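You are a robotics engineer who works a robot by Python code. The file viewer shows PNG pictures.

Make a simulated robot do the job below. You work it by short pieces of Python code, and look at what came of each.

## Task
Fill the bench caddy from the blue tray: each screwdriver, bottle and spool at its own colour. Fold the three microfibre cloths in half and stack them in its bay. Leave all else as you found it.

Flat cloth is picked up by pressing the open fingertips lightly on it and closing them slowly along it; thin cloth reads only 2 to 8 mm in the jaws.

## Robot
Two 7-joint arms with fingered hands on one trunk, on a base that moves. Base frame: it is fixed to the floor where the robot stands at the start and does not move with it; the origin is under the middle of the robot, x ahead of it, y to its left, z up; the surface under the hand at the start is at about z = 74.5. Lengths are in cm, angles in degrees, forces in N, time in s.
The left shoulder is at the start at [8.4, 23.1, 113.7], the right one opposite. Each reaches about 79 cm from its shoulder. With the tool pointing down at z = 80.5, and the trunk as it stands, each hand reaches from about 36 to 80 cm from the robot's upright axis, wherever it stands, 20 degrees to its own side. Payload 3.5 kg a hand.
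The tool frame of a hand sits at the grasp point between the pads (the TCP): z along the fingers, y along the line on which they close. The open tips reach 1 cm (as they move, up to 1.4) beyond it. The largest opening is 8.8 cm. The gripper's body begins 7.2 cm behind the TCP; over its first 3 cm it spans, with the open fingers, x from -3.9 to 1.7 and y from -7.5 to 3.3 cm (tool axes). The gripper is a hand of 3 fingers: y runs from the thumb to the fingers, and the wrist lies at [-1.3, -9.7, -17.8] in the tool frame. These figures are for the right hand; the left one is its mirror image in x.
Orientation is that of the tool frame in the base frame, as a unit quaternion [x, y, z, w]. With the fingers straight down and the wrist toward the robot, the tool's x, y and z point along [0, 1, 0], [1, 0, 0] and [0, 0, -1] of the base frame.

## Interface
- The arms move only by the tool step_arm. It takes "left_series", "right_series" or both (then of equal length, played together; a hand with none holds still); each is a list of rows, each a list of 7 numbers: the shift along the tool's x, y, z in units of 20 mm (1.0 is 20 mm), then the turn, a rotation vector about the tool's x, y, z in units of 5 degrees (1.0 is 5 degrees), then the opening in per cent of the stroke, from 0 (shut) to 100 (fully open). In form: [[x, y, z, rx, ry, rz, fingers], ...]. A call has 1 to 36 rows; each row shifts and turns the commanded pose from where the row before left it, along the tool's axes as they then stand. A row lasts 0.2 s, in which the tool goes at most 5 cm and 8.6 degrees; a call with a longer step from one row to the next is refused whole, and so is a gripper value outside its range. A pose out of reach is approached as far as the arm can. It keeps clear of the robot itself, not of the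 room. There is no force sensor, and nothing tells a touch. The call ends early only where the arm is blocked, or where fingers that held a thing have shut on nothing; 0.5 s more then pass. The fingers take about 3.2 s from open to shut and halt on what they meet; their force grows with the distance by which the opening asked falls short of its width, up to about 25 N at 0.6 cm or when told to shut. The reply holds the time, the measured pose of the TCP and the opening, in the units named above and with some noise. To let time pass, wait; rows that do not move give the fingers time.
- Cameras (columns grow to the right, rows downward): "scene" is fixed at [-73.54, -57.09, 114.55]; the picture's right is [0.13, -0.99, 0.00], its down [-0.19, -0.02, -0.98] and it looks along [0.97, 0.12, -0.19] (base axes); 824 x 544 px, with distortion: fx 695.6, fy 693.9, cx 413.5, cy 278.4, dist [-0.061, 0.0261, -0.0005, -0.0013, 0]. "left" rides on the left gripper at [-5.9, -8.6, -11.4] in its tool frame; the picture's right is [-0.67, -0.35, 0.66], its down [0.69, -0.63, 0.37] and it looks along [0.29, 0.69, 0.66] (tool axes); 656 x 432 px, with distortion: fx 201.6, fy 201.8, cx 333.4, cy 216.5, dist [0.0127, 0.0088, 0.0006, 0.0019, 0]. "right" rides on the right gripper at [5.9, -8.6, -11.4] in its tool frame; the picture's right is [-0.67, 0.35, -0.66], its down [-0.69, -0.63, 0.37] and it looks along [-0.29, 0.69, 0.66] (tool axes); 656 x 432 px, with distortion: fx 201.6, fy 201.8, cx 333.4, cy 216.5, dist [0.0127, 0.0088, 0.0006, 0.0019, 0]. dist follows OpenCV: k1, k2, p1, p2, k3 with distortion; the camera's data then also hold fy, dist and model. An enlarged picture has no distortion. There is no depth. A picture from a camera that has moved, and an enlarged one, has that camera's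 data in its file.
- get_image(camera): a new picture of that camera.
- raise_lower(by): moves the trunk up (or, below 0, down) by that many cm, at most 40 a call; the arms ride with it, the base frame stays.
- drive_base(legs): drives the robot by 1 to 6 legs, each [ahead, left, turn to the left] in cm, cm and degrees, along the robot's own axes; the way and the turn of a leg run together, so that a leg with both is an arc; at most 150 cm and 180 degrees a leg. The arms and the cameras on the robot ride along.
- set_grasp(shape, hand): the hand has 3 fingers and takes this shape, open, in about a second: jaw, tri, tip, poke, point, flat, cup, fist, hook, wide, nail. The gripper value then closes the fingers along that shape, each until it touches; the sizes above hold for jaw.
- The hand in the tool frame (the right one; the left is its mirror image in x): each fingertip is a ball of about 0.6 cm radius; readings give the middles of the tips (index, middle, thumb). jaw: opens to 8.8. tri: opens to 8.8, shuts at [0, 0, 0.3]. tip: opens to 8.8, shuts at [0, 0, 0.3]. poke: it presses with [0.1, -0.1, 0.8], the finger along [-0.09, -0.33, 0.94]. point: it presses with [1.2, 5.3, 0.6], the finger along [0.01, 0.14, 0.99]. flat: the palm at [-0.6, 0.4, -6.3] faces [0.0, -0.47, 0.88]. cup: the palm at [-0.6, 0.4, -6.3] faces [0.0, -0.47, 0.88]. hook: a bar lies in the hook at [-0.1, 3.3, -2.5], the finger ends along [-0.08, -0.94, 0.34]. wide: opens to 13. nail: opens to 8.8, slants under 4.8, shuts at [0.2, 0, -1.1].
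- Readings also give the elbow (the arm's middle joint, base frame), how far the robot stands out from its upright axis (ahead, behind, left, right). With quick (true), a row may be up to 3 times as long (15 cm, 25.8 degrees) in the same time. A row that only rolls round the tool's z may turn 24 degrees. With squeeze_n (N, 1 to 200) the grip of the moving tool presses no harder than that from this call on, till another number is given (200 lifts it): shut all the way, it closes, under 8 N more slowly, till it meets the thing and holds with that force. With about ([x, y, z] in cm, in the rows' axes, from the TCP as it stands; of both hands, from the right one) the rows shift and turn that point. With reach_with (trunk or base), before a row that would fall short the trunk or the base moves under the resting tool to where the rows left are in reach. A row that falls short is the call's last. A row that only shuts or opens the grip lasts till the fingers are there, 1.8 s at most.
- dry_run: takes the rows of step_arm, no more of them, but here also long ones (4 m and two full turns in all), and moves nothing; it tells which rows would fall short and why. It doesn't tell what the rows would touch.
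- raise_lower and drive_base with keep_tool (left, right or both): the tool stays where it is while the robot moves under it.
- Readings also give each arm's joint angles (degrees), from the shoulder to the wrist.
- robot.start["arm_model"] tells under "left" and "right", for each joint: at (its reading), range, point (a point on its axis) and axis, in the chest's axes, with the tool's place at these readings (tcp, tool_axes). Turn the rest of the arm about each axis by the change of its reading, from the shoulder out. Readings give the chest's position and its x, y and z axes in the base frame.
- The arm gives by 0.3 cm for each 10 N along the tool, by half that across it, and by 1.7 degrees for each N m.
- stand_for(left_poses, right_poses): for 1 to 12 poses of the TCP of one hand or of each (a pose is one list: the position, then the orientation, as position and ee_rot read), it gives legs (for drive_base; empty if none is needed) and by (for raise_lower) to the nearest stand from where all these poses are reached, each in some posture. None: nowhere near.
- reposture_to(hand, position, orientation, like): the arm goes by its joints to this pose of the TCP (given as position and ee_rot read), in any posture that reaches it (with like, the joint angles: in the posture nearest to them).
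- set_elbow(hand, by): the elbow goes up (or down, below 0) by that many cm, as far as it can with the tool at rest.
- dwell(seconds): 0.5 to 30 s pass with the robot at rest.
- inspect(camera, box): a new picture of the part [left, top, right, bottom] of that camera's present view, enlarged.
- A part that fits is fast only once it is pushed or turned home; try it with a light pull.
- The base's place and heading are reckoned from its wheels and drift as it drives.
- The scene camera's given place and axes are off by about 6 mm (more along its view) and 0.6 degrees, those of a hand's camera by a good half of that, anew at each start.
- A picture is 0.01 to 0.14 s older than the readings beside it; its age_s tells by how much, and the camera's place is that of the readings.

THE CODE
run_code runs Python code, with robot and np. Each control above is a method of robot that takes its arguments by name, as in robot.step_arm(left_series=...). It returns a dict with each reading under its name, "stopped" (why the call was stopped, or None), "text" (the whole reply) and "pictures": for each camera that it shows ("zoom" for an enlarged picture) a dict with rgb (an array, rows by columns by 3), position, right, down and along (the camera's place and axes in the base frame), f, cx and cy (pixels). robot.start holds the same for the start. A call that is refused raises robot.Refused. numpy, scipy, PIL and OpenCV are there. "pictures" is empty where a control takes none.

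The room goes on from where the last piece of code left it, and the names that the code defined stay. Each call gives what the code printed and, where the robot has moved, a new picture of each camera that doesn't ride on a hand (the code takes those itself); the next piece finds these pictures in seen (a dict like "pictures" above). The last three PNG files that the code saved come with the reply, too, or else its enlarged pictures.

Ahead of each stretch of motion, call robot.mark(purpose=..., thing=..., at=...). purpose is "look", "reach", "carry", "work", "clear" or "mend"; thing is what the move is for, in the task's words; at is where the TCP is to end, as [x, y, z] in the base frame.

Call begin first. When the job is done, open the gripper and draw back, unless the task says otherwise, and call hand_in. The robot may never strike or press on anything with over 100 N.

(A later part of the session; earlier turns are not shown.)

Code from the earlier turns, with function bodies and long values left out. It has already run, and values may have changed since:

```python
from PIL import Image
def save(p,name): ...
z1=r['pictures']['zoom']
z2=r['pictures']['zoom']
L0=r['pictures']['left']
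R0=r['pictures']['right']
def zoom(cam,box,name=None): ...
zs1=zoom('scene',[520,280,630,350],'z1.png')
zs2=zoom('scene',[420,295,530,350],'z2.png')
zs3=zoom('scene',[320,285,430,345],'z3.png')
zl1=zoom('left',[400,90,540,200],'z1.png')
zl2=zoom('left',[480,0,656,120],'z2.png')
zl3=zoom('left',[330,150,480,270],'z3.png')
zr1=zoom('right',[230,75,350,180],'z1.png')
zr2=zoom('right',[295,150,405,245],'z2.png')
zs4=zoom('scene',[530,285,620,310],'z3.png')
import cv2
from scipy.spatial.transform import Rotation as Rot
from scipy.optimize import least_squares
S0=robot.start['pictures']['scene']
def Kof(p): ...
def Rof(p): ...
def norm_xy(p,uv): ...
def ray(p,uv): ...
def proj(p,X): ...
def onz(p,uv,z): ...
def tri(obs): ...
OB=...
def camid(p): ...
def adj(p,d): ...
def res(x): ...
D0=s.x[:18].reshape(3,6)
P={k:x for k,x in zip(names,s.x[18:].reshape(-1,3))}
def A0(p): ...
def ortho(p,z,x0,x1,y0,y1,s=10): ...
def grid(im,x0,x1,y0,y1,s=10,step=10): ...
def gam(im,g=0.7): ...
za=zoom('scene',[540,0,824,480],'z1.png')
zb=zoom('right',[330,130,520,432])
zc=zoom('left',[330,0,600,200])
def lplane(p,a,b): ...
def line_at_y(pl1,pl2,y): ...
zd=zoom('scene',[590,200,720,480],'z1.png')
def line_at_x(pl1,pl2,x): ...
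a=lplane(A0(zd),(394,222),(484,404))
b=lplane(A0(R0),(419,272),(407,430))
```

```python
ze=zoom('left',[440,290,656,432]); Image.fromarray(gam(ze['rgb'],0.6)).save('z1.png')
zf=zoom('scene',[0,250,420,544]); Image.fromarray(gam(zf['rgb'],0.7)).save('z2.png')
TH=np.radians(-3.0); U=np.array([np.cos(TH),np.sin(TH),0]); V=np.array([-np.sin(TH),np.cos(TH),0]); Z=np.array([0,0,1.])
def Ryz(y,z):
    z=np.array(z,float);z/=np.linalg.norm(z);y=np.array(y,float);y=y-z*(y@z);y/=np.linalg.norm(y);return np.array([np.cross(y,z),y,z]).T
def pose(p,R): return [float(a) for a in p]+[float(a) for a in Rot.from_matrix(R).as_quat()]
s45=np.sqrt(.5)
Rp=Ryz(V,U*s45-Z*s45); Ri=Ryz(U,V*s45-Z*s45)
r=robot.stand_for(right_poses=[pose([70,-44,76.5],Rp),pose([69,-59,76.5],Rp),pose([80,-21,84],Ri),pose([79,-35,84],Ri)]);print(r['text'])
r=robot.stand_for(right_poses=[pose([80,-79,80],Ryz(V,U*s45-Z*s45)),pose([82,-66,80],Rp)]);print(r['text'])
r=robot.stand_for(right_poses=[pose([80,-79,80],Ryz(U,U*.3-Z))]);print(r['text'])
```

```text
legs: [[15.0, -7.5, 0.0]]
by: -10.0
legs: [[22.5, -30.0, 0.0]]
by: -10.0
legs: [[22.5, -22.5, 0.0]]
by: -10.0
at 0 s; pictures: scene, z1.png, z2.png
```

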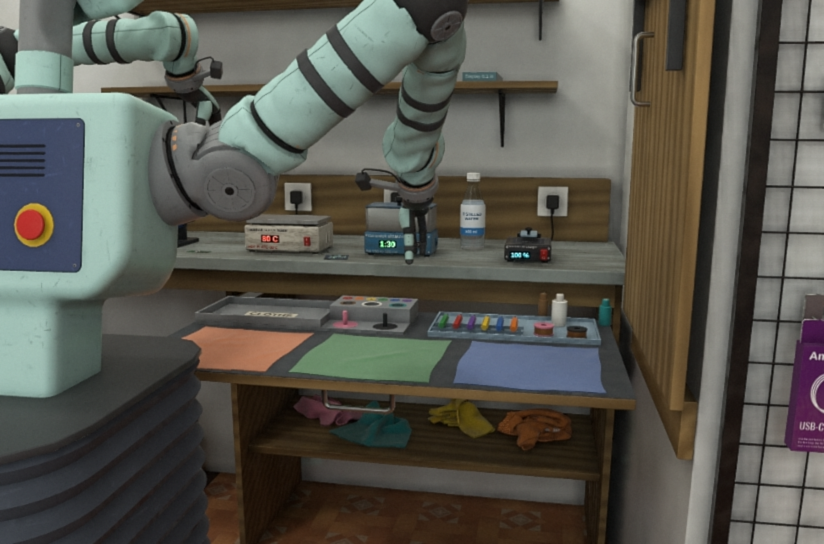

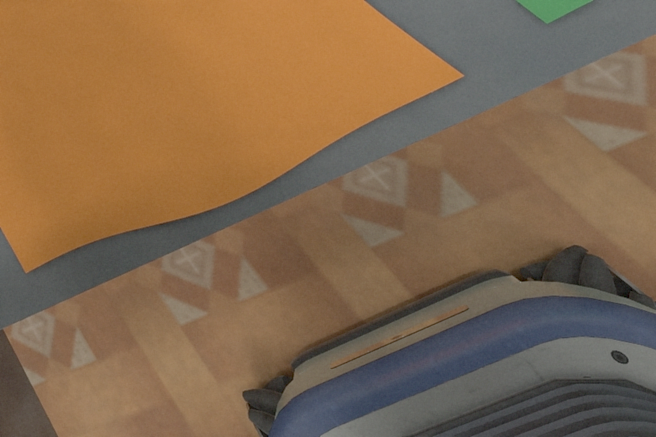

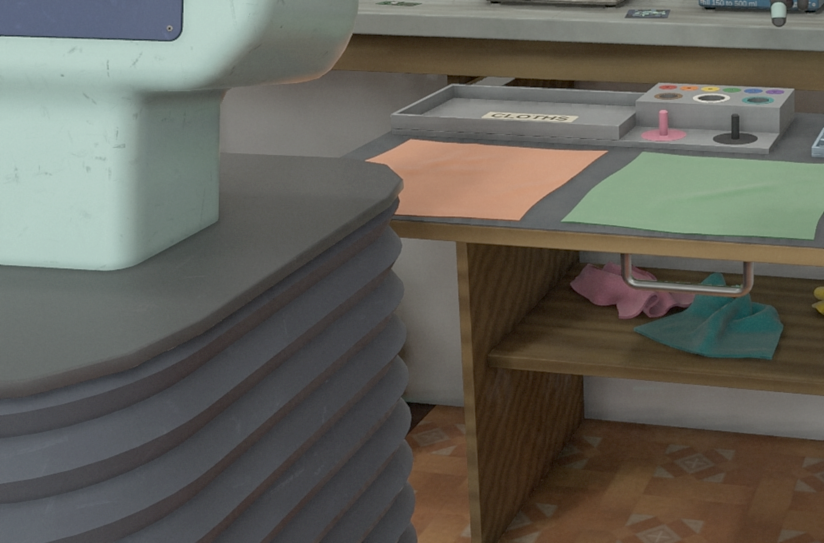

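```python
AM=robot.start['arm_model']
def rod(a,t):
    K=np.array([[0,-a[2],a[1]],[a[2],0,-a[0]],[-a[1],a[0],0]]); return np.eye(3)+np.sin(t)*K+(1-np.cos(t))*K@K
MOD={h:dict(at=np.array(AM[h]['at']),rng=np.array(AM[h]['range']),pt=np.array(AM[h]['point']),ax=np.array([np.array(a)/np.linalg.norm(a) for a in AM[h]['axis']]),tcp=np.array(AM[h]['tcp']),R=np.array(AM[h]['tool_axes']).T) for h in ('left','right')}
def fk(h,q,ch=None):
    m=MOD[h];R=np.eye(3);t=np.zeros(3)
    if ch is not None: t,R=ch[0].copy(),ch[1].copy()
    pts=[];axs=[]
    for i in range(7):
        pts.append(R@m['pt'][i]+t);axs.append(R@m['ax'][i])
        Ri=rod(m['ax'][i],np.radians(q[i]-m['at'][i])); t=t+R@(m['pt'][i]-Ri@m['pt'][i]); R=R@Ri
    return R@m['tcp']+t,R@m['R'],np.array(pts),np.array(axs)
def chest(r): return np.array(r['chest position'],float),np.array(r['chest axes'],float).T
def ik(h,p,R,ch,q0,it=80,mid=0.0):
    m=MOD[h];q=np.array(q0,float)
    lo,hi=m['rng'][:,0]+2,m['rng'][:,1]-2
    for k in range(it):
        pp,RR,pts,axs=fk(h,q,ch)
        e=np.r_[p-pp,20*Rot.from_matrix(R@RR.T).as_rotvec()]
        if np.linalg.norm(e)<0.02: break
        J=np.r_[np.cross(axs,pp-pts).T,20*axs.T]
        n=np.linalg.norm(e)
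        if n>8:e=e*8/n
        w=np.ones(7)
        for _ in range(2):
            Jw=J*w; dq=w*(Jw.T@np.linalg.solve(Jw@Jw.T+1.0*np.eye(6),e))
            w=np.where(((q<=lo+.01)&(dq<0))|((q>=hi-.01)&(dq>0)),0,w)
        q=np.clip(q+np.degrees(dq),lo,hi)
    pp,RR,pts,axs=fk(h,q,ch)
    return q,np.linalg.norm(np.r_[p-pp,20*Rot.from_matrix(R@RR.T).as_rotvec()]),pts
st=robot.start; CH0=chest(st)
for h in ('left','right'):
    p,R,pts,axs=fk(h,st[h+'_joint angles'],CH0); print(p,st[h+'_position']);print(pts)
    print(np.linalg.norm(pts[3]-pts[1]),np.linalg.norm(pts[5]-pts[3]),np.linalg.norm(p-pts[5]), R.T@(pts[5]-p),R.T@(pts[6]-p),R.T@axs[6],R.T@axs[5])
for zz in (10,20,30): print(zz,[onz(A0(ze),uv,zz) for uv in [(300,355),(500,272),(430,425),(570,380)]])
for zz in (80,85,90): print(zz,[onz(A0(zf),uv,zz) for uv in [(220,153),(385,162),(400,190),(100,365),(130,268),(218,222)]])
```

```text
[ 46.35  -3.25 113.52] [46.65, -3.41, 113.26]
[[  6.32  17.3  110.98]
 [  8.45  23.11 113.67]
 [ 16.11  24.99 118.07]
 [ 34.44  26.58 128.75]
 [ 36.83  17.47 130.55]
 [ 36.63  -1.96 131.29]
 [ 39.95  -1.96 126.9 ]]
30.253582049015655 28.737898960192002 20.294898036769712 [  1.27  -9.69 -17.79] [  1.27  -6.37 -13.39] [ 0.  -0.6 -0.8] [ 0.51 -0.86  0.02]
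[ 38.46 -41.64  96.23] [38.72, -41.76, 95.93]
[[  6.32 -17.3  110.98]
 [  7.58 -23.92 111.15]
 [  6.11 -30.65 116.99]
 [  5.31 -47.45 130.02]
 [ 13.78 -47.55 125.52]
 [ 28.69 -42.87 113.97]
 [ 32.02 -42.88 109.6 ]]
30.242732332885705 28.730917187243985 20.28551197149623 [ -1.27  -9.68 -17.78] [ -1.27  -6.38 -13.39] [-0.   0.6  0.8] [-0.56  0.83  0.  ]
10 [array([23.67,  9.75, 10.  ]), array([ 23.24, -11.61,  10.  ]), array([16.  ,  3.86, 10.  ]), array([15.47, -8.87, 10.  ])]
20 [array([24.94,  8.07, 20.  ]), array([ 24.55, -11.43,  20.  ]), array([17.93,  2.7 , 20.  ]), array([17.45, -8.93, 20.  ])]
30 [array([26.21,  6.38, 30.  ]), array([ 25.85, -11.25,  30.  ]), array([19.87,  1.53, 30.  ]), array([19.44, -8.99, 30.  ])]
80 [array([37.92, 14.78, 80.  ]), array([37.23, -2.87, 80.  ]), array([28.85, -8.22, 80.  ]), array([-7.95, -5.44, 80.  ]), array([ 7.57,  3.36, 80.  ]), array([18.31,  2.91, 80.  ])]
85 [array([21.52,  4.25, 85.  ]), array([ 20.93, -10.82,  85.  ]), array([ 13.78, -15.39,  85.  ]), array([-17.63, -13.01,  85.  ]), array([-4.39, -5.51, 85.  ]), array([ 4.78, -5.89, 85.  ])]
90 [array([ 5.11, -6.29, 90.  ]), array([  4.62, -18.77,  90.  ]), array([ -1.3 , -22.55,  90.  ]), array([-27.32, -20.58,  90.  ]), array([-16.35, -14.37,  90.  ]), array([ -8.75, -14.69,  90.  ])]
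at 0 s; pictures: none, as the robot has not moved
```

```python
import time
def rows_between(p0,R0_,p1,R1,g0,g1,n):
    rows=[];rv=Rot.from_matrix(R0_.T@R1).as_rotvec();Rc=R0_;pc=p0
    for i in range(1,n+1):
        t=i/n;Rn=R0_@Rot.from_rotvec(rv*t).as_matrix();pn=p0+(p1-p0)*t
        rows.append(list(Rc.T@(pn-pc)/2)+list(np.degrees(Rot.from_matrix(Rc.T@Rn).as_rotvec())/5)+[g0+(g1-g0)*t]);Rc,pc=Rn,pn
    return [[float(a) for a in r] for r in rows]
p0=np.array(st['right_position']);Rr=Rot.from_quat(st['right_ee_rot']).as_matrix()
r=robot.dry_run(right_series=rows_between(p0,Rr,np.array([58,-40,88.]),Ryz(-V,U*.5-Z*.866),100,40,10));print(r['text']);print(r.keys())
def chest_at(bx,by,dz,yaw=0):
    Rz=Rot.from_euler('z',yaw,degrees=True).as_matrix()
    return Rz@(CH0[0]+[0,0,dz])+[bx,by,0],Rz@CH0[1]
def track(h,q,ch,poses,n=12):
    p0,R0_,_,_=fk(h,q,ch);out=[]
    for p1,R1 in poses:
        p1=np.array(p1,float);rv=Rot.from_matrix(R0_.T@R1).as_rotvec();worst=0;ey=0;trav=0
        for i in range(1,n+1):
            qn,e,pts=ik(h,p0+(p1-p0)*i/n,R0_@Rot.from_rotvec(rv*i/n).as_matrix(),ch,q);trav+=np.abs(qn-q);q=qn;worst=max(worst,e);ey=min(ey,pts[3][1])
        print('  ',p1,'err %.1f'%worst,'q',q.round(0),'elbow',pts[3].round(0),'miny %.0f'%ey,'wrist',pts[5].round(0),'trav',trav.max().round())
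        p0,R0_=p1,R1
    return q
def sd(a): return np.sin(np.radians(a))
def cd(a): return np.cos(np.radians(a))
q0=np.array(st['right_joint angles'])
for al in (60,):
  for by in (-12,-22):
    ch=chest_at(12,by,-12)
    print('opt1',al,by);Rp=Ryz(V,U*cd(al)-Z*sd(al));Ri=Ryz(U,V*sd(al)-Z*cd(al))
    track('right',q0,ch,[([70,-47,77],Rp),([80,-21,85],Ri),([69,-59,77],Rp),([79,-35,85],Ri)])
    print('opt2',al,by);Rp=Ryz(-V,U*cd(al)-Z*sd(al));Ri=Ryz(U,-V*sd(al)-Z*cd(al))
    track('right',q0,ch,[([70,-47,77],Rp),([80,-21,85],Ri),([69,-59,77],Rp),([79,-35,85],Ri)])
```

```text
every row is in reach
right fingertips at the last pose, as now bent (base frame): [[58.1, -44.8, 88.2], [57.0, -44.9, 87.5], [58.2, -34.9, 88.1]]
dict_keys(['stopped', 'text', 'every row is in reach', 'right fingertips at the last pose, as now bent (base frame)', 'pictures'])
opt1 60 -12
   [ 70. -47.  77.] err 0.0 q [ 49.  76. -39.  86. 130. -60. -75.] elbow [ 34. -62.  95.] miny -65 wrist [ 62. -56.  93.] trav 125.0
   [ 80. -21.  85.] err 0.0 q [ 85.  56. -80.  77. 126. -14.  41.] elbow [ 46. -52.  99.] miny -62 wrist [ 69. -37.  93.] trav 117.0
   [ 69. -59.  77.] err 0.0 q [ 43.  75. -27.  65. 143. -80. -89.] elbow [ 33. -63.  94.] miny -63 wrist [ 61. -68.  93.] trav 130.0
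   [ 79. -35.  85.] err 0.0 q [ 68.  65. -57.  72. 144. -36.  22.] elbow [ 41. -58.  96.] miny -62 wrist [ 68. -51.  93.] trav 111.0
opt2 60 -12
   [ 70. -47.  77.] err 0.0 q [  42.   32.  -12.  102.   51. -147.  170.] elbow [ 38. -49.  79.] miny -65 wrist [ 61. -37.  92.] trav 123.0
   [ 80. -21.  85.] err 0.0 q [ 100.   -1.  -74.   21.   57. -110.   61.] elbow [ 48. -22.  98.] miny -47 wrist [71. -6. 95.] trav 109.0
   [ 69. -59.  77.] err 0.0 q [  38.   62.  -21.   99.   61. -118.  165.] elbow [ 33. -60.  88.] miny -60 wrist [ 60. -49.  92.] trav 104.0
   [ 79. -35.  85.] err 0.0 q [  87.   32.  -68.   67.   61. -127.   71.] elbow [ 50. -40.  96.] miny -59 wrist [ 70. -20.  95.] trav 94.0
opt1 60 -22
   [ 70. -47.  77.] err 0.0 q [ 54.  69. -42.  96. 111. -55. -55.] elbow [ 37. -70.  93.] miny -75 wrist [ 62. -56.  93.] trav 105.0
   [ 80. -21.  85.] err 0.0 q [ 82.  42. -68.  74.  80. -22.  84.] elbow [ 49. -56.  95.] miny -69 wrist [ 69. -37.  93.] trav 139.0
   [ 69. -59.  77.] err 0.0 q [ 42.  75. -30.  85. 130. -65. -75.] elbow [ 32. -73.  94.] miny -73 wrist [ 61. -68.  93.] trav 160.0
   [ 79. -35.  85.] err 0.0 q [ 77.  60. -69.  80. 124. -21.  41.] elbow [ 44. -65.  97.] miny -72 wrist [ 68. -51.  93.] trav 117.0
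opt2 60 -22
   [ 70. -47.  77.] err 0.0 q [  45.   11.  -11.   99.   36. -155.  170.] elbow [ 39. -48.  76.] miny -75 wrist [ 61. -37.  92.] trav 144.0
   [ 80. -21.  85.] err 16.4 q [ 107.  -11.  -83.   13.   63. -107.   64.] elbow [ 45. -27.  99.] miny -47 wrist [67. -9. 97.] trav 140.0
   [ 69. -59.  77.] err 13.9 q [  89.   19.    2.    4.    8. -111.  148.] elbow [ 51. -46.  98.] miny -46 wrist [ 79. -47.  92.] trav 103.0
   [ 79. -35.  85.] err 13.0 q [ 100.   -8.   -0.    4.  -21. -100.   49.] elbow [ 47. -31.  99.] miny -44 wrist [ 73. -18.  95.] trav 99.0
at 0 s; pictures: scene
```

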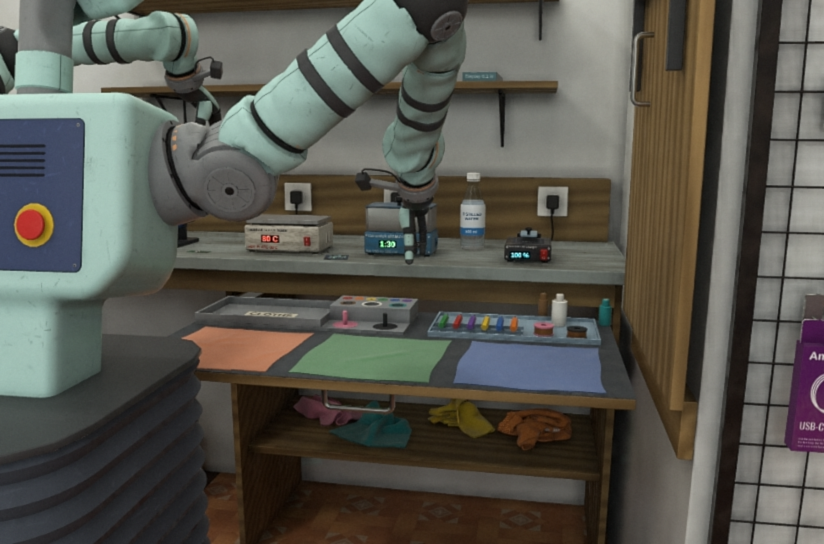

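```python
robot.mark(purpose='reach',thing='red screwdriver',at=[70,-47.3,76.5])
r=robot.drive_base(legs=[[12,-14,0]]);print(r['text'])
if not r['stopped']:
    r=robot.raise_lower(by=-10);print(r['text'])
ST=r
```

```text
time: 2.1
left_position: [58.19, -17.21, 113.22]
left_ee_rot: [0.708, 0.706, 0.0, -0.001]
left_width: 8.77
left_shape: jaw
left_fingertips: [[-0.49, 4.89, 0.18], [0.87, 4.96, 0.31], [-0.01, -5.05, 0.04]]
left_joint angles: [125.9, 39.9, -73.7, 101.6, 120.1, -112.5, 126.1]
left_elbow: [46.1, 12.9, 128.8]
right_position: [50.08, -55.52, 95.94]
right_ee_rot: [0.708, 0.706, 0.0, 0.0]
right_width: 8.77
right_shape: jaw
right_fingertips: [[0.45, 4.9, 0.22], [-0.87, 4.94, 0.36], [0.07, -4.93, 0.12]]
right_joint angles: [37.4, 134.2, -49.8, 133.5, 88.9, -23.6, 49.4]
right_elbow: [16.6, -61.0, 130.1]
trunk travel left (down, up): [-19.4, 26.0]
robot x, y, heading: [11.83, -13.54, -0.4]
stands out: [53.0, 24.0, 32.0, 55.0]
chest position: [14.28, -13.78, 111.57]
chest axes: [[0.9834, -0.0043, -0.1813], [0.0047, 1.0, 0.0019], [0.1813, -0.0028, 0.9834]]
time: 3.9
left_position: [57.95, -17.13, 103.43]
left_ee_rot: [0.708, 0.706, 0.001, -0.001]
left_width: 8.77
left_shape: jaw
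left_fingertips: [[-0.49, 4.89, 0.18], [0.87, 4.96, 0.31], [-0.01, -5.05, 0.04]]
left_joint angles: [154.4, 45.0, -90.8, 107.6, 127.7, -97.5, 123.8]
left_elbow: [45.1, 12.8, 124.1]
right_position: [49.88, -55.46, 86.11]
right_ee_rot: [0.708, 0.706, 0.001, 0.001]
right_width: 8.77
right_shape: jaw
right_fingertips: [[0.45, 4.9, 0.22], [-0.87, 4.94, 0.36], [0.07, -4.93, 0.12]]
right_joint angles: [60.0, 147.4, -65.2, 140.6, 102.4, -20.7, 32.0]
right_elbow: [15.9, -58.0, 119.9]
trunk travel left (down, up): [-9.4, 36.0]
robot x, y, heading: [11.82, -13.52, -0.4]
stands out: [53.0, 24.0, 32.0, 52.0]
chest position: [18.81, -13.69, 100.29]
chest axes: [[0.9423, -0.004, -0.3346], [0.0046, 1.0, 0.0012], [0.3346, -0.0027, 0.9423]]
at 4 s; pictures: scene
```

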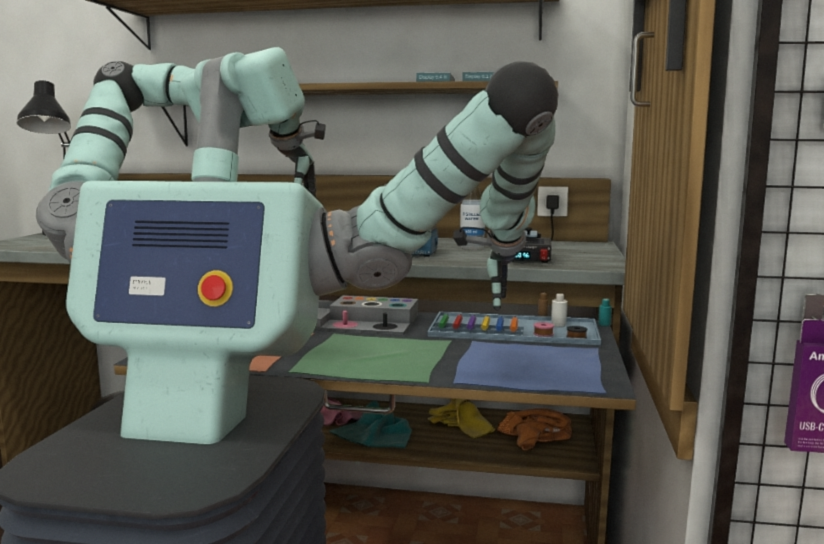

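```python
def gi(cam,name=None,g=0.75):
    p=robot.get_image(camera=cam)['pictures'][cam]
    if name: Image.fromarray(gam(p['rgb'],g)).resize((1312,864),Image.BICUBIC).save(name) if cam!='scene' else save(p,name)
    return p
L1=gi('left','l.png');R1=gi('right','r.png')
```

```text
at 4 s; pictures: l.png, r.png
```

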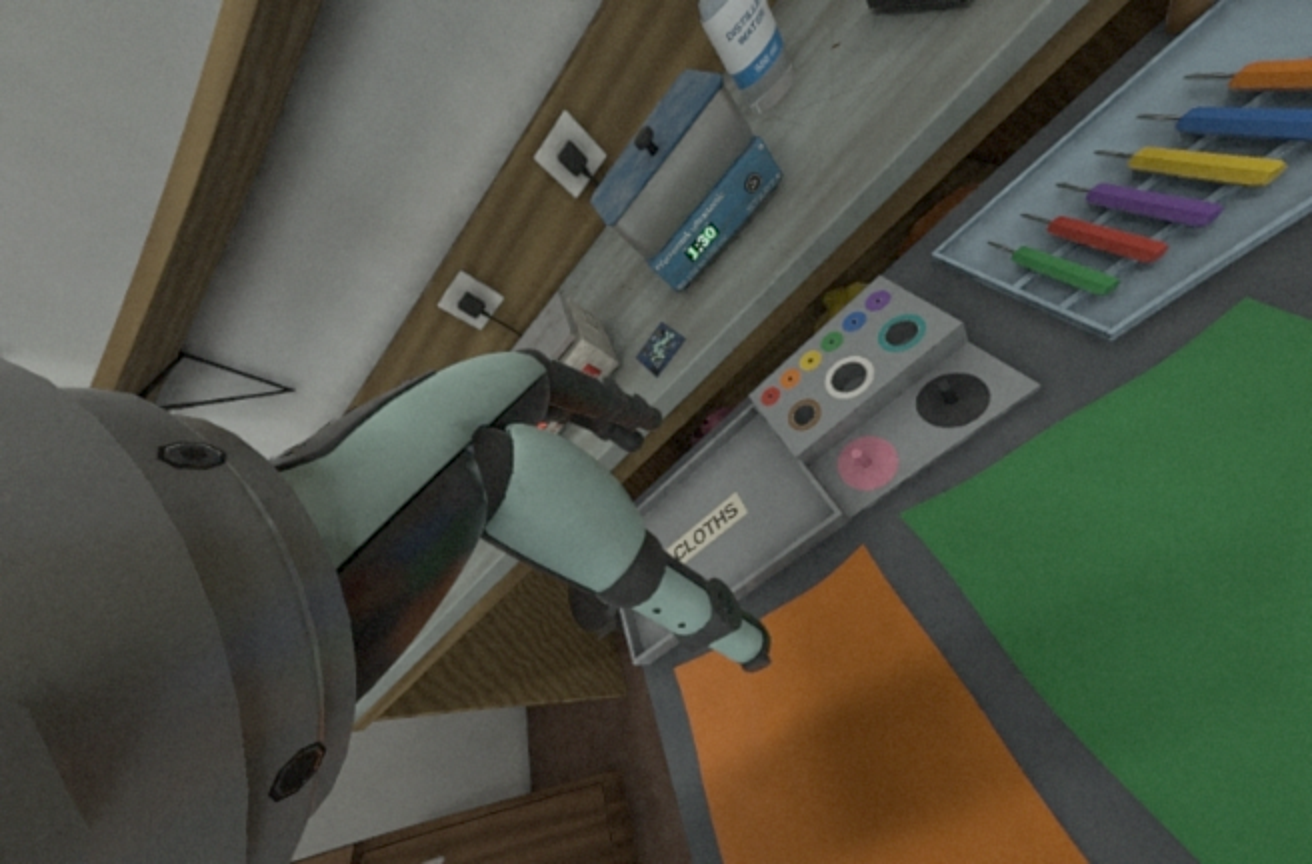

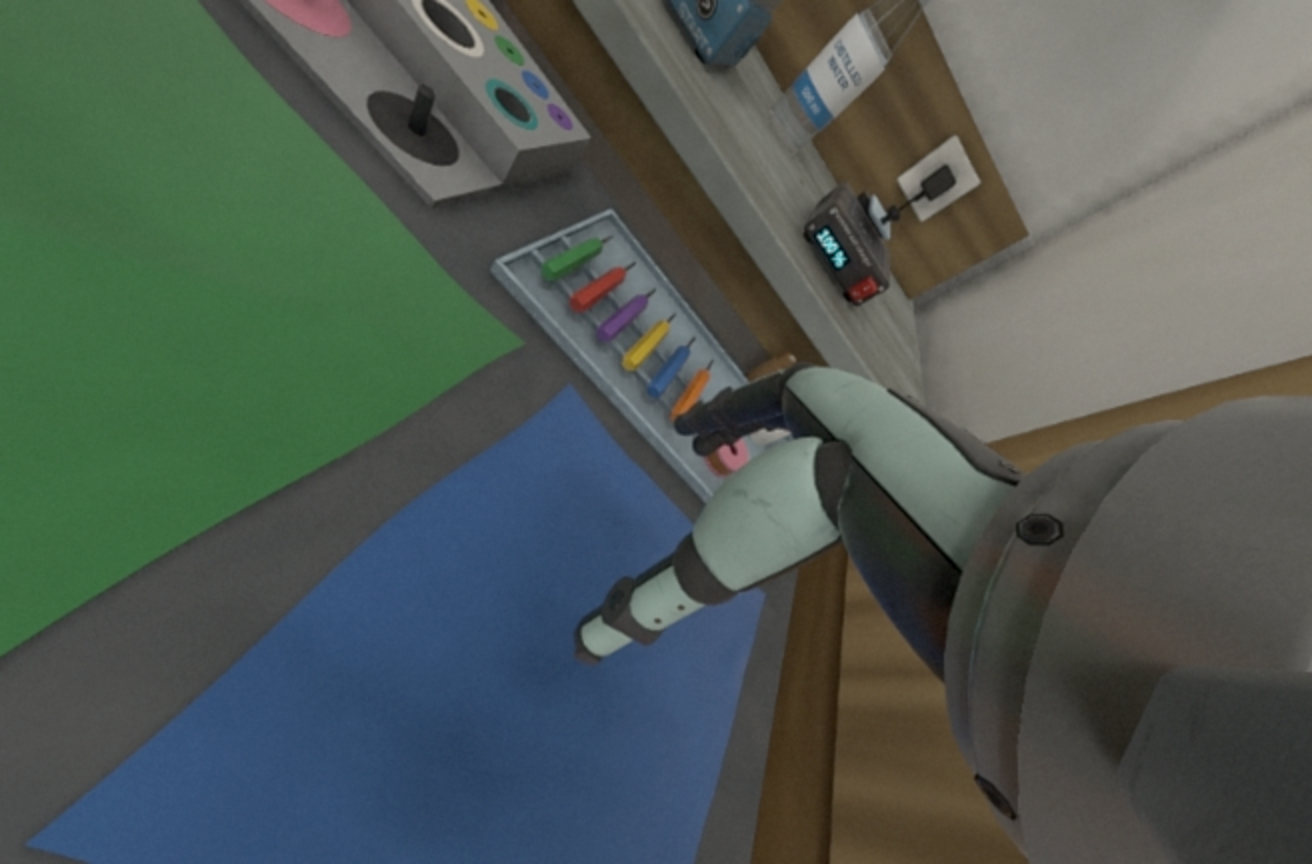

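```python
def zm(cam,box,name=None,g=0.8,sc=2):
    z=robot.inspect(camera=cam,box=[int(b) for b in box])['pictures']['zoom']; z['cam']=cam
    if name:
        im=Image.fromarray(gam(z['rgb'],g))
        if sc!=1: im=im.resize((im.width*sc,im.height*sc),Image.BICUBIC)
        im.save(name)
    return z
l1a=zm('left',[365,135,530,250],'a.png');l1b=zm('left',[460,10,656,175],'b.png')
r1a=zm('right',[240,95,390,215],'c.png');r1b=zm('right',[160,0,310,105])
```

```text
at 4 s; pictures: a.png, b.png, c.png
```

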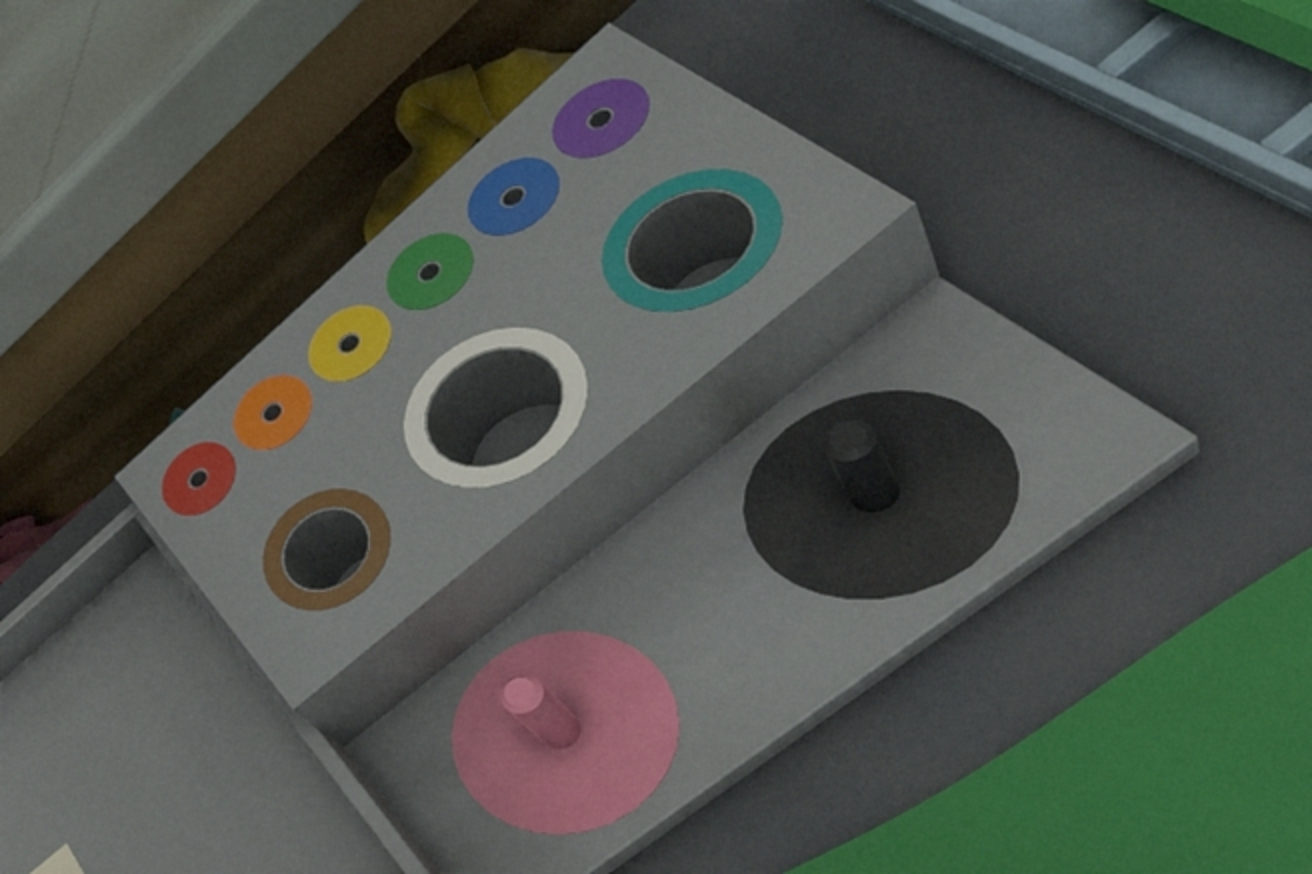

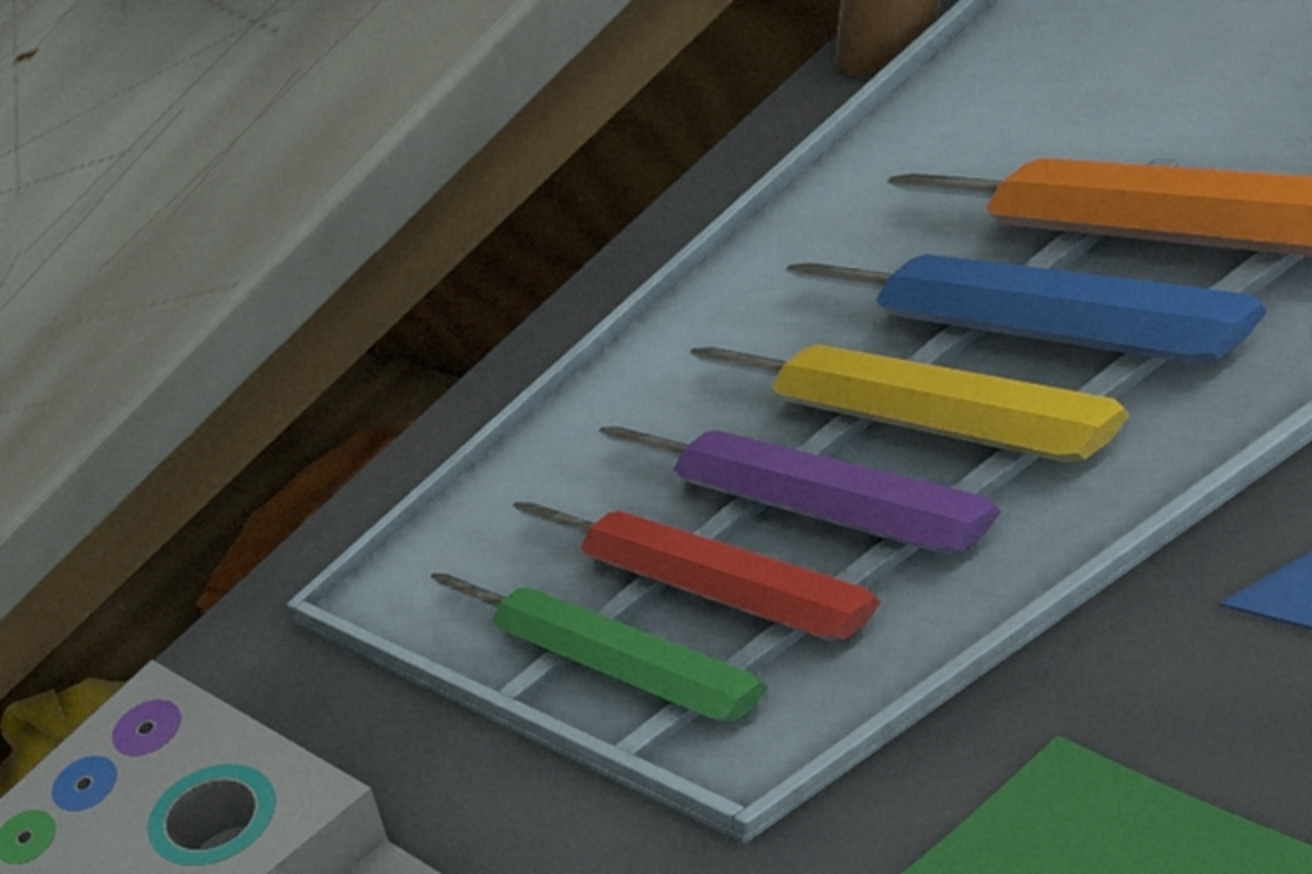

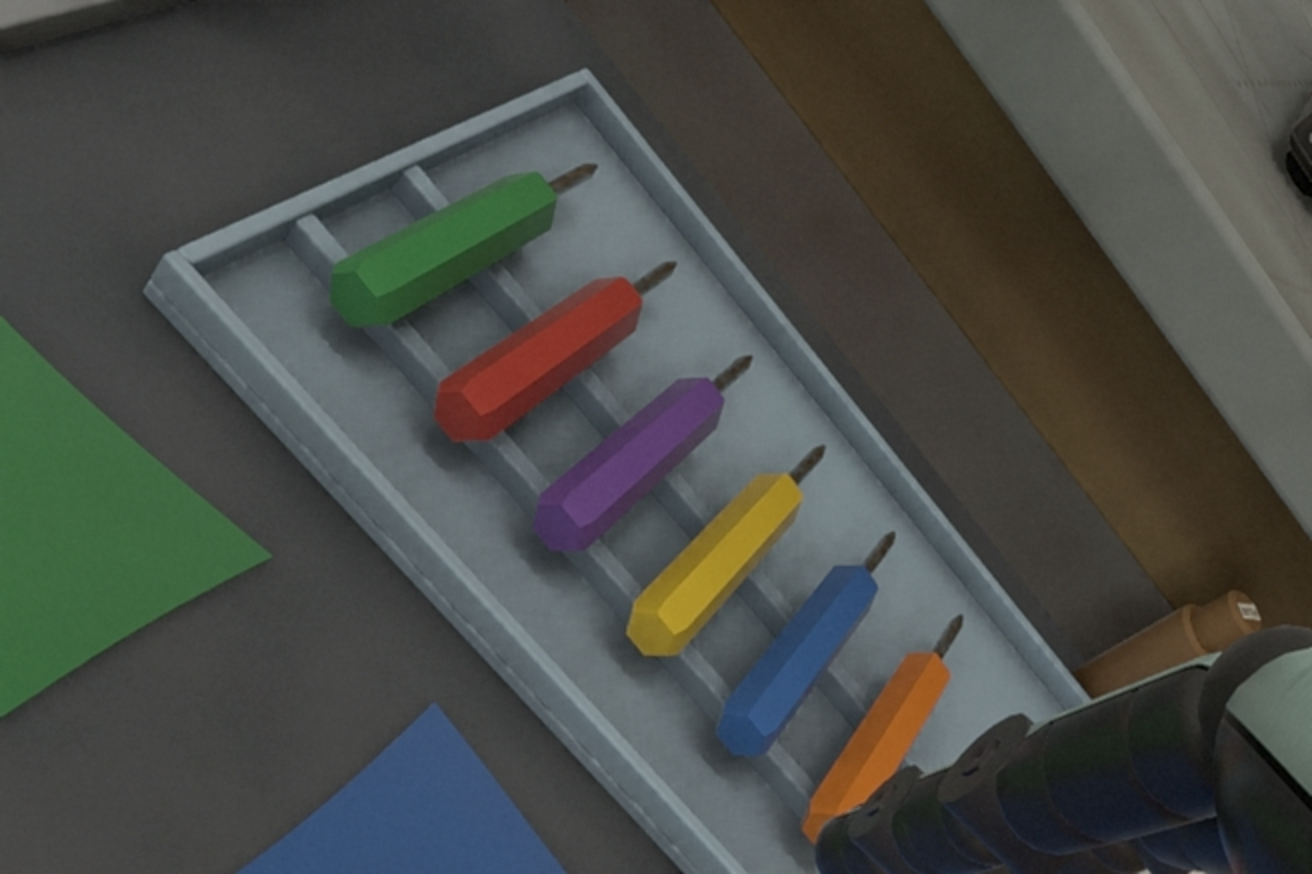

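```python
from scipy import ndimage as ndi
def u2(u,v): return ((u+.5)/2-.5,(v+.5)/2-.5)
for p in (S0,z1,z2,zs1,zs2,zs3,zs4,zd,za,zf): p['cam']='scene';p['shot']='S';p['stand']=None
for p in (L0,zl1,zl2,zl3,zc,ze): p['cam']='left';p['shot']='L0';p['stand']=0
for p in (R0,zr1,zr2,zb): p['cam']='right';p['shot']='R0';p['stand']=0
for p in (L1,l1a,l1b): p['cam']='left';p['shot']='L1';p['stand']=1
for p in (R1,r1a,r1b): p['cam']='right';p['shot']='R1';p['stand']=1
CAL={'scene':D0[0].copy(),'left':D0[1].copy(),'right':D0[2].copy()}
STAND={0:np.zeros(3),1:np.zeros(3)}; SHOT={}; CUR=1
def cor(p,cal=None,stand=None,shot=None):
    cal=CAL if cal is None else cal; stand=STAND if stand is None else stand; shot=SHOT if shot is None else shot
    q=adj(p,cal[p['cam']]+shot.get(p.get('shot'),0))
    s=p.get('stand',CUR)
    if p['cam']!='scene' and s in stand and np.any(stand[s]):
        d=stand[s];Rz=Rot.from_euler('z',d[2],degrees=True).as_matrix();c=np.array([70,-40,0.])
        q['position']=Rz@(q['position']-c)+c+[d[0],d[1],0]
        for k in('right','down','along'): q[k]=Rz@q[k]
    return q
def ring_px(p,X,rad=1.1,search=0.35,show=False):
    q=cor(p);c=np.array(X,float);s=40
    uv=proj(q,[c+[rad*np.cos(t),rad*np.sin(t),0] for t in np.arange(0,6.28,.5)]);H,W=p['rgb'].shape[:2]
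    if uv.min()<2 or uv[:,0].max()>W-3 or uv[:,1].max()>H-3: return None
    w=rad+1.2
    im=ortho(q,c[2],c[0]-w,c[0]+w,c[1]-w,c[1]+w,s).astype(np.float32)
    lab=cv2.GaussianBlur(cv2.cvtColor(im/255,cv2.COLOR_RGB2Lab),(0,0),1)
    cc=np.array([w*s,w*s]);th=np.arange(0,2*np.pi,np.pi/36)
    for it,se in enumerate((search+.15,search,0.2,0.12)):
        rr=np.arange((rad-se)*s,(rad+se)*s,.5)
        xs=(cc[0]+np.outer(np.cos(th),rr)).astype(np.float32);ys=(cc[1]+np.outer(np.sin(th),rr)).astype(np.float32)
        pr=cv2.remap(lab,xs,ys,cv2.INTER_LINEAR);g=np.linalg.norm(pr[:,4:]-pr[:,:-4],axis=2);e=rr[2:-2][g.argmax(1)]
        pts=cc+np.c_[np.cos(th),np.sin(th)]*e[:,None]
        f=least_squares(lambda a:np.linalg.norm(pts-a[:2],axis=1)-a[2],[*cc,rad*s],loss='cauchy',f_scale=1.0);cc=f.x[:2];rad=f.x[2]/s
    Xn=np.array([c[0]+w-cc[1]/s,c[1]+w-cc[0]/s,c[2]])
    return proj(q,Xn)[0],Xn,rad,np.median(np.abs(f.fun))/s
COL=['red','orange','yellow','green','blue','purple']
RAD={**{'h_'+c:1.1 for c in COL},'w_brown':1.7,'w_white':2.25,'w_teal':2.0}
for p in (zs3,zl1,zr1,l1a,r1b):
    for k in RAD:
        o=ring_px(p,P[k],RAD[k],search=.35 if p['stand']!=1 else .5)
        if o is not None: print(p['shot'],k,o[0],o[1],'%.2f %.3f'%o[2:])
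```

```text
S h_red [207.48 142.76] [ 79.97 -21.16  78.53] 1.24 0.020
S h_orange [295.1  146.59] [ 79.85 -23.95  78.53] 1.25 0.021
S h_yellow [383.32 150.  ] [ 79.74 -26.75  78.54] 1.22 0.025
S h_green [472.04 154.49] [ 79.54 -29.56  78.53] 1.27 0.029
S h_blue [561.55 158.39] [ 79.41 -32.37  78.53] 1.26 0.025
S h_purple [651.45 162.4 ] [ 79.27 -35.17  78.53] 1.25 0.019
S w_brown [209.1  179.95] [ 75.03 -22.34  78.53] 1.87 0.037
S w_white [387.37 187.26] [ 74.83 -27.83  78.54] 2.31 0.018
S w_teal [580.72 196.8 ] [ 74.47 -33.74  78.53] 2.08 0.037
L0 h_red [132.35 248.04] [ 80.04 -21.17  78.53] 1.20 0.007
L0 h_orange [166.14 216.91] [ 79.91 -23.99  78.53] 1.20 0.007
L0 h_yellow [200.99 184.78] [ 79.77 -26.8   78.54] 1.21 0.007
L0 h_green [237.18 151.78] [ 79.62 -29.6   78.53] 1.21 0.007
L0 h_blue [274.44 117.57] [ 79.48 -32.4   78.53] 1.21 0.007
L0 h_purple [313.12  82.05] [ 79.34 -35.2   78.53] 1.21 0.006
L0 w_brown [194.91 265.22] [ 75.14 -22.35  78.53] 1.81 0.008
L0 w_white [269.35 199.11] [ 74.88 -27.87  78.54] 2.31 0.007
L0 w_teal [355.45 123.5 ] [ 74.57 -33.76  78.53] 2.02 0.007
R0 h_red [318.36  59.11] [ 79.94 -21.15  78.53] 1.21 0.010
R0 h_orange [351.71 100.43] [ 79.83 -23.95  78.53] 1.20 0.011
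R0 h_yellow [384.1  140.61] [ 79.7  -26.75  78.54] 1.21 0.008
R0 h_green [415.32 180.05] [ 79.53 -29.55  78.53] 1.22 0.014
R0 h_blue [445.96 218.26] [ 79.4  -32.36  78.53] 1.21 0.015
R0 h_purple [475.61 255.28] [ 79.26 -35.15  78.53] 1.21 0.017
R0 w_brown [288.94  95.16] [ 75.06 -22.34  78.53] 1.82 0.016
R0 w_white [358.52 179.17] [ 74.82 -27.83  78.54] 2.31 0.008
R0 w_teal [428.28 264.66] [ 74.51 -33.73  78.53] 2.02 0.018
L1 h_red [ 98.63 238.9 ] [ 79.72 -20.83  78.53] 1.20 0.006
L1 h_orange [135.5  205.69] [ 79.59 -23.64  78.53] 1.20 0.007
L1 h_yellow [173.89 171.09] [ 79.46 -26.45  78.54] 1.21 0.006
L1 h_green [214.11 135.33] [ 79.3  -29.25  78.53] 1.21 0.007
L1 h_blue [255.89  97.83] [ 79.17 -32.06  78.53] 1.21 0.007
L1 h_purple [299.46  58.72] [ 79.03 -34.86  78.53] 1.21 0.007
L1 w_brown [164.94 268.39] [ 74.98 -22.33  78.53] 1.49 0.032
L1 w_white [249.73 197.76] [ 74.63 -27.85  78.54] 2.01 0.040
L1 w_teal [347.93 113.53] [ 74.38 -33.77  78.53] 1.69 0.033
R1 h_yellow [355.69  30.14] [ 79.33 -26.57  78.54] 1.21 0.006
R1 h_green [411.42 102.24] [ 79.16 -29.4   78.53] 1.23 0.015
R1 h_blue [464.78 170.42] [ 79.03 -32.19  78.53] 1.22 0.018
R1 h_purple [515.91 235.74] [ 78.89 -34.98  78.53] 1.22 0.013
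R1 w_teal [424.77 214.42] [ 74.5  -33.69  78.53] 1.70 0.051
at 4 s; pictures: none, as the robot has not moved
```

```python
RAD={**{'h_'+c:1.21 for c in COL},'w_brown':1.81,'w_white':2.31,'w_teal':2.01}
OBS={k:[o for o in v] for k,v in OB.items() if k not in RAD}
for k in OBS: OBS[k]=[(p,np.array(uv)-0.4) for p,uv in OBS[k]]
def add(k,p,uv): OBS.setdefault(k,[]).append((p,np.array(uv,float)))
def add_rings(p,off=(0,0,0),keys=None,search=.2):
    for k in keys or RAD:
        o=ring_px(p,P[k]+off,RAD[k],search=search)
        if o is not None and abs(o[2]-RAD[k])<0.05 and o[3]<0.03: add(k,p,o[0])
        elif o is not None: print('skip',p['shot'],k,o[1],o[2:])
for p in (zs3,zl1,zr1): add_rings(p)
add_rings(l1a,(-.25,.33,0));add_rings(r1b,(-.35,.18,0))
for k,uv in dict(blk_br=(609,22),blk_fr=(914,202),blk_bl=(116,477),blk_fl=(296,708),base_fr=(1197,437),peg_pink=(522,694),peg_black=(852,438)).items(): add(k,l1a,u2(*uv))
for k,uv in dict(tip_green=(432,576),tip_red=(514,505),tip_purple=(600,430),tip_yellow=(691,351),tip_blue=(787,268),tip_orange=(888,180),tray_bl=(288,604),tray_fl=(745,822),g_far_r=(1059,735),b_far_l=(1221,603)).items(): add(k,l1b,u2(*uv))
for k,uv in dict(tip_green=(597,166),tip_red=(676,263),tip_purple=(751,356),tip_yellow=(824,445),tip_blue=(893,532),tip_orange=(961,615),tray_bl=(586,68),tray_fl=(167,253),g_far_r=(272,555),b_far_l=(435,703)).items(): add(k,r1a,u2(*uv))
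for k,uv in dict(tip_yellow=(601,330),tip_blue=(703,238),tip_orange=(809,143)).items(): add(k,zl2,u2(*uv))
def BA(verbose=True):
    global CAL,STAND,SHOT
    names=[k for k in OBS if len(OBS[k])>1]
    pics={id(p):p for k in names for p,_ in OBS[k]}
    shots=sorted({p['shot'] for p in pics.values() if p['cam']!='scene'}); stands=sorted({p['stand'] for p in pics.values() if p['cam']!='scene'}-{1})
    by={i:[] for i in pics}
    for j,k in enumerate(names):
        for p,uv in OBS[k]: by[id(p)].append((j,*norm_xy(p,uv),0.35 if k in RAD else 1.0))
    by={i:np.array(v) for i,v in by.items()}
    X0=np.array([P[k] if k in P else tri([(cor(p),uv) for p,uv in OBS[k]])[0] for k in names])
    cams=['scene','left','right'];ns=len(stands);nh=len(shots)
    top=[i for i,k in enumerate(names) if k[:2] in('h_','w_','bl')]
    def unpack(x):
        cal={c:x[6*i:6*i+6] for i,c in enumerate(cams)};o=18
        sd_={s:x[o+3*i:o+3*i+3] for i,s in enumerate(stands)};sd_[1]=np.zeros(3);o+=3*ns
        sh={s:x[o+6*i:o+6*i+6] for i,s in enumerate(shots)};o+=6*nh
        return cal,sd_,sh,x[o:].reshape(-1,3)
    def res(x):
        cal,sd_,sh,X=unpack(x);r=[]
        for i,p in pics.items():
            q=cor(p,cal,sd_,sh);b=by[i];Xc=(X[b[:,0].astype(int)]-q['position'])@np.array([q['right'],q['down'],q['along']]).T
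            r.append(((Xc[:,:2]/Xc[:,2:]-b[:,1:3])*p['f']/b[:,3:]/(1.5 if p['cam']=='scene' else 1)).ravel())
        r+=[cal['scene']/np.array([.8,.8,1.5,.6,.6,.6])]+[cal[c]/np.array([.25,.25,.3,.25,.25,.25]) for c in cams[1:]]
        r+=[sd_[s]/np.array([1,1,1.]) for s in stands]+[sh[s]/np.array([.05,.05,.05,.08,.08,.08]) for s in shots]
        r.append((X[top,2]-X[top,2].mean())/0.02)
        return np.concatenate(r)
    x0=np.concatenate([CAL[c] for c in cams]+[STAND.get(s,np.zeros(3)) for s in stands]+[SHOT.get(s,np.zeros(6)) for s in shots]+[X0.ravel()])
    s=least_squares(res,x0,loss='soft_l1',max_nfev=25)
    CAL,sd_,SHOT,X=unpack(s.x);STAND.update(sd_)
    for k,x in zip(names,X): P[k]=x
    if verbose:
        print('rms',np.sqrt(np.mean(s.fun**2)),'max',np.abs(s.fun).max());print(CAL,STAND)
        print({k:v for k,v in SHOT.items()})
t=time.time();BA();print(time.time()-t)
for k in P: print(k,P[k])
```

```text
skip S h_green [ 79.54 -29.57  78.53] (np.float64(1.266637238317391), np.float64(0.030327704073962368))
skip S w_brown [ 75.02 -22.34  78.53] (np.float64(1.8608685006641565), np.float64(0.03266604417159726))
skip S w_teal [ 74.47 -33.73  78.53] (np.float64(2.0734220386443747), np.float64(0.03593911780589583))
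rms 1.0421020028015755 max 12.483439044561205
{'scene': array([-0.01,  0.54, -0.66, -0.28, -0.4 , -0.24]), 'left': array([ 0.09, -0.25,  0.12, -0.13, -0.03,  0.04]), 'right': array([-0.09, -0.07, -0.48, -0.35,  0.07, -0.25])} {0: array([-0.22,  0.28,  0.08]), 1: array([0., 0., 0.])}
{'L0': array([-0.  ,  0.  , -0.  , -0.03,  0.  ,  0.03]), 'L1': array([ 0.01, -0.01,  0.01,  0.01, -0.01, -0.03]), 'R0': array([ 0.  , -0.  ,  0.  , -0.04,  0.01, -0.04]), 'R1': array([-0.01, -0.  , -0.01,  0.01,  0.  ,  0.02])}
1.2690143585205078
h_red [ 79.7  -20.89  78.51]
h_orange [ 79.58 -23.69  78.52]
h_yellow [ 79.45 -26.5   78.53]
h_green [ 79.3  -29.3   78.52]
h_blue [ 79.17 -32.11  78.52]
h_purple [ 79.04 -34.91  78.52]
w_brown [ 74.82 -22.08  78.51]
w_white [ 74.57 -27.58  78.52]
w_teal [ 74.29 -33.49  78.51]
blk_fl [ 71.65 -18.7   78.51]
blk_fr [ 70.92 -36.65  78.51]
blk_br [ 81.2  -37.13  78.52]
blk_bl [ 81.98 -19.14  78.52]
base_fr [ 64.28 -36.34  75.09]
peg_pink [ 68.08 -22.99  78.24]
peg_black [ 67.65 -31.79  78.24]
tray_bl [ 80.91 -42.17  75.69]
tray_fl [ 64.04 -41.39  75.62]
g_far_r [ 61.34 -46.66  74.6 ]
b_far_l [ 61.6  -50.78  74.59]
g_far_l [ 62.89 -21.77  74.6 ]
o_far_r [ 62.75 -17.62  74.58]
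tip_green [ 76.93 -44.48  76.31]
tip_red [ 76.78 -47.47  76.32]
tip_purple [ 76.67 -50.49  76.3 ]
bay_fr [ 65.2  -18.25  76.99]
bay_fl [66.43 10.61 77.08]
bay_bl [83.36  9.9  77.07]
o_far_l [64.33  7.34 74.5 ]
tip_yellow [ 76.49 -53.47  76.34]
tip_blue [ 76.34 -56.48  76.33]
tip_orange [ 76.22 -59.49  76.33]
at 4 s; pictures: none, as the robot has not moved
```

```python
TH=np.arctan2(P['h_red'][0]-P['h_purple'][0],P['h_red'][1]-P['h_purple'][1]);TH=-TH;print(np.degrees(TH))
U=np.array([np.cos(TH),np.sin(TH),0]); V=np.array([-np.sin(TH),np.cos(TH),0])
def draw(p,segs,name=None,sc=2,im=None,g=0.8,col=(255,255,255)):
    q=cor(p)
    if im is None: im=cv2.resize(gam(p['rgb'],g),None,fx=sc,fy=sc,interpolation=cv2.INTER_CUBIC)
    for s in segs:
        uv=(proj(q,s)+.5)*sc-.5
        cv2.polylines(im,[np.round(uv*8).astype(np.int32)],False,col,1,cv2.LINE_AA,3)
    if name: Image.fromarray(im).save(name)
    return im
def sdmodel(tip,a,up,Ls=2.9,Lh=7.5,Rh=0.75):
    s=np.cross(up,a);s/=np.linalg.norm(s);up=np.cross(a,s)
    hx=[Rh*(np.cos(t)*s+np.sin(t)*up) for t in np.radians(np.arange(0,361,60))]
    return [[tip,tip-a*Ls],[tip-a*Ls+h for h in hx],[tip-a*(Ls+Lh)+h for h in hx]]
segs=sum([sdmodel(P['tip_'+c],U,Z,3.0,7.2,0.72) for c in COL],[])
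draw(r1a,segs,'a.png');draw(l1b,segs,'b.png')
print([onz(cor(l1b),u2(*uv),75.65) for uv in [(508,690),(625,746),(1085,238),(1280,257)]])
```

```text
-2.7077278839309598
[array([ 71.99, -42.26,  75.65]), array([ 67.97, -42.03,  75.65]), array([ 70.84, -58.73,  75.65]), array([ 66.93, -58.59,  75.65])]
at 4 s; pictures: a.png, b.png
```

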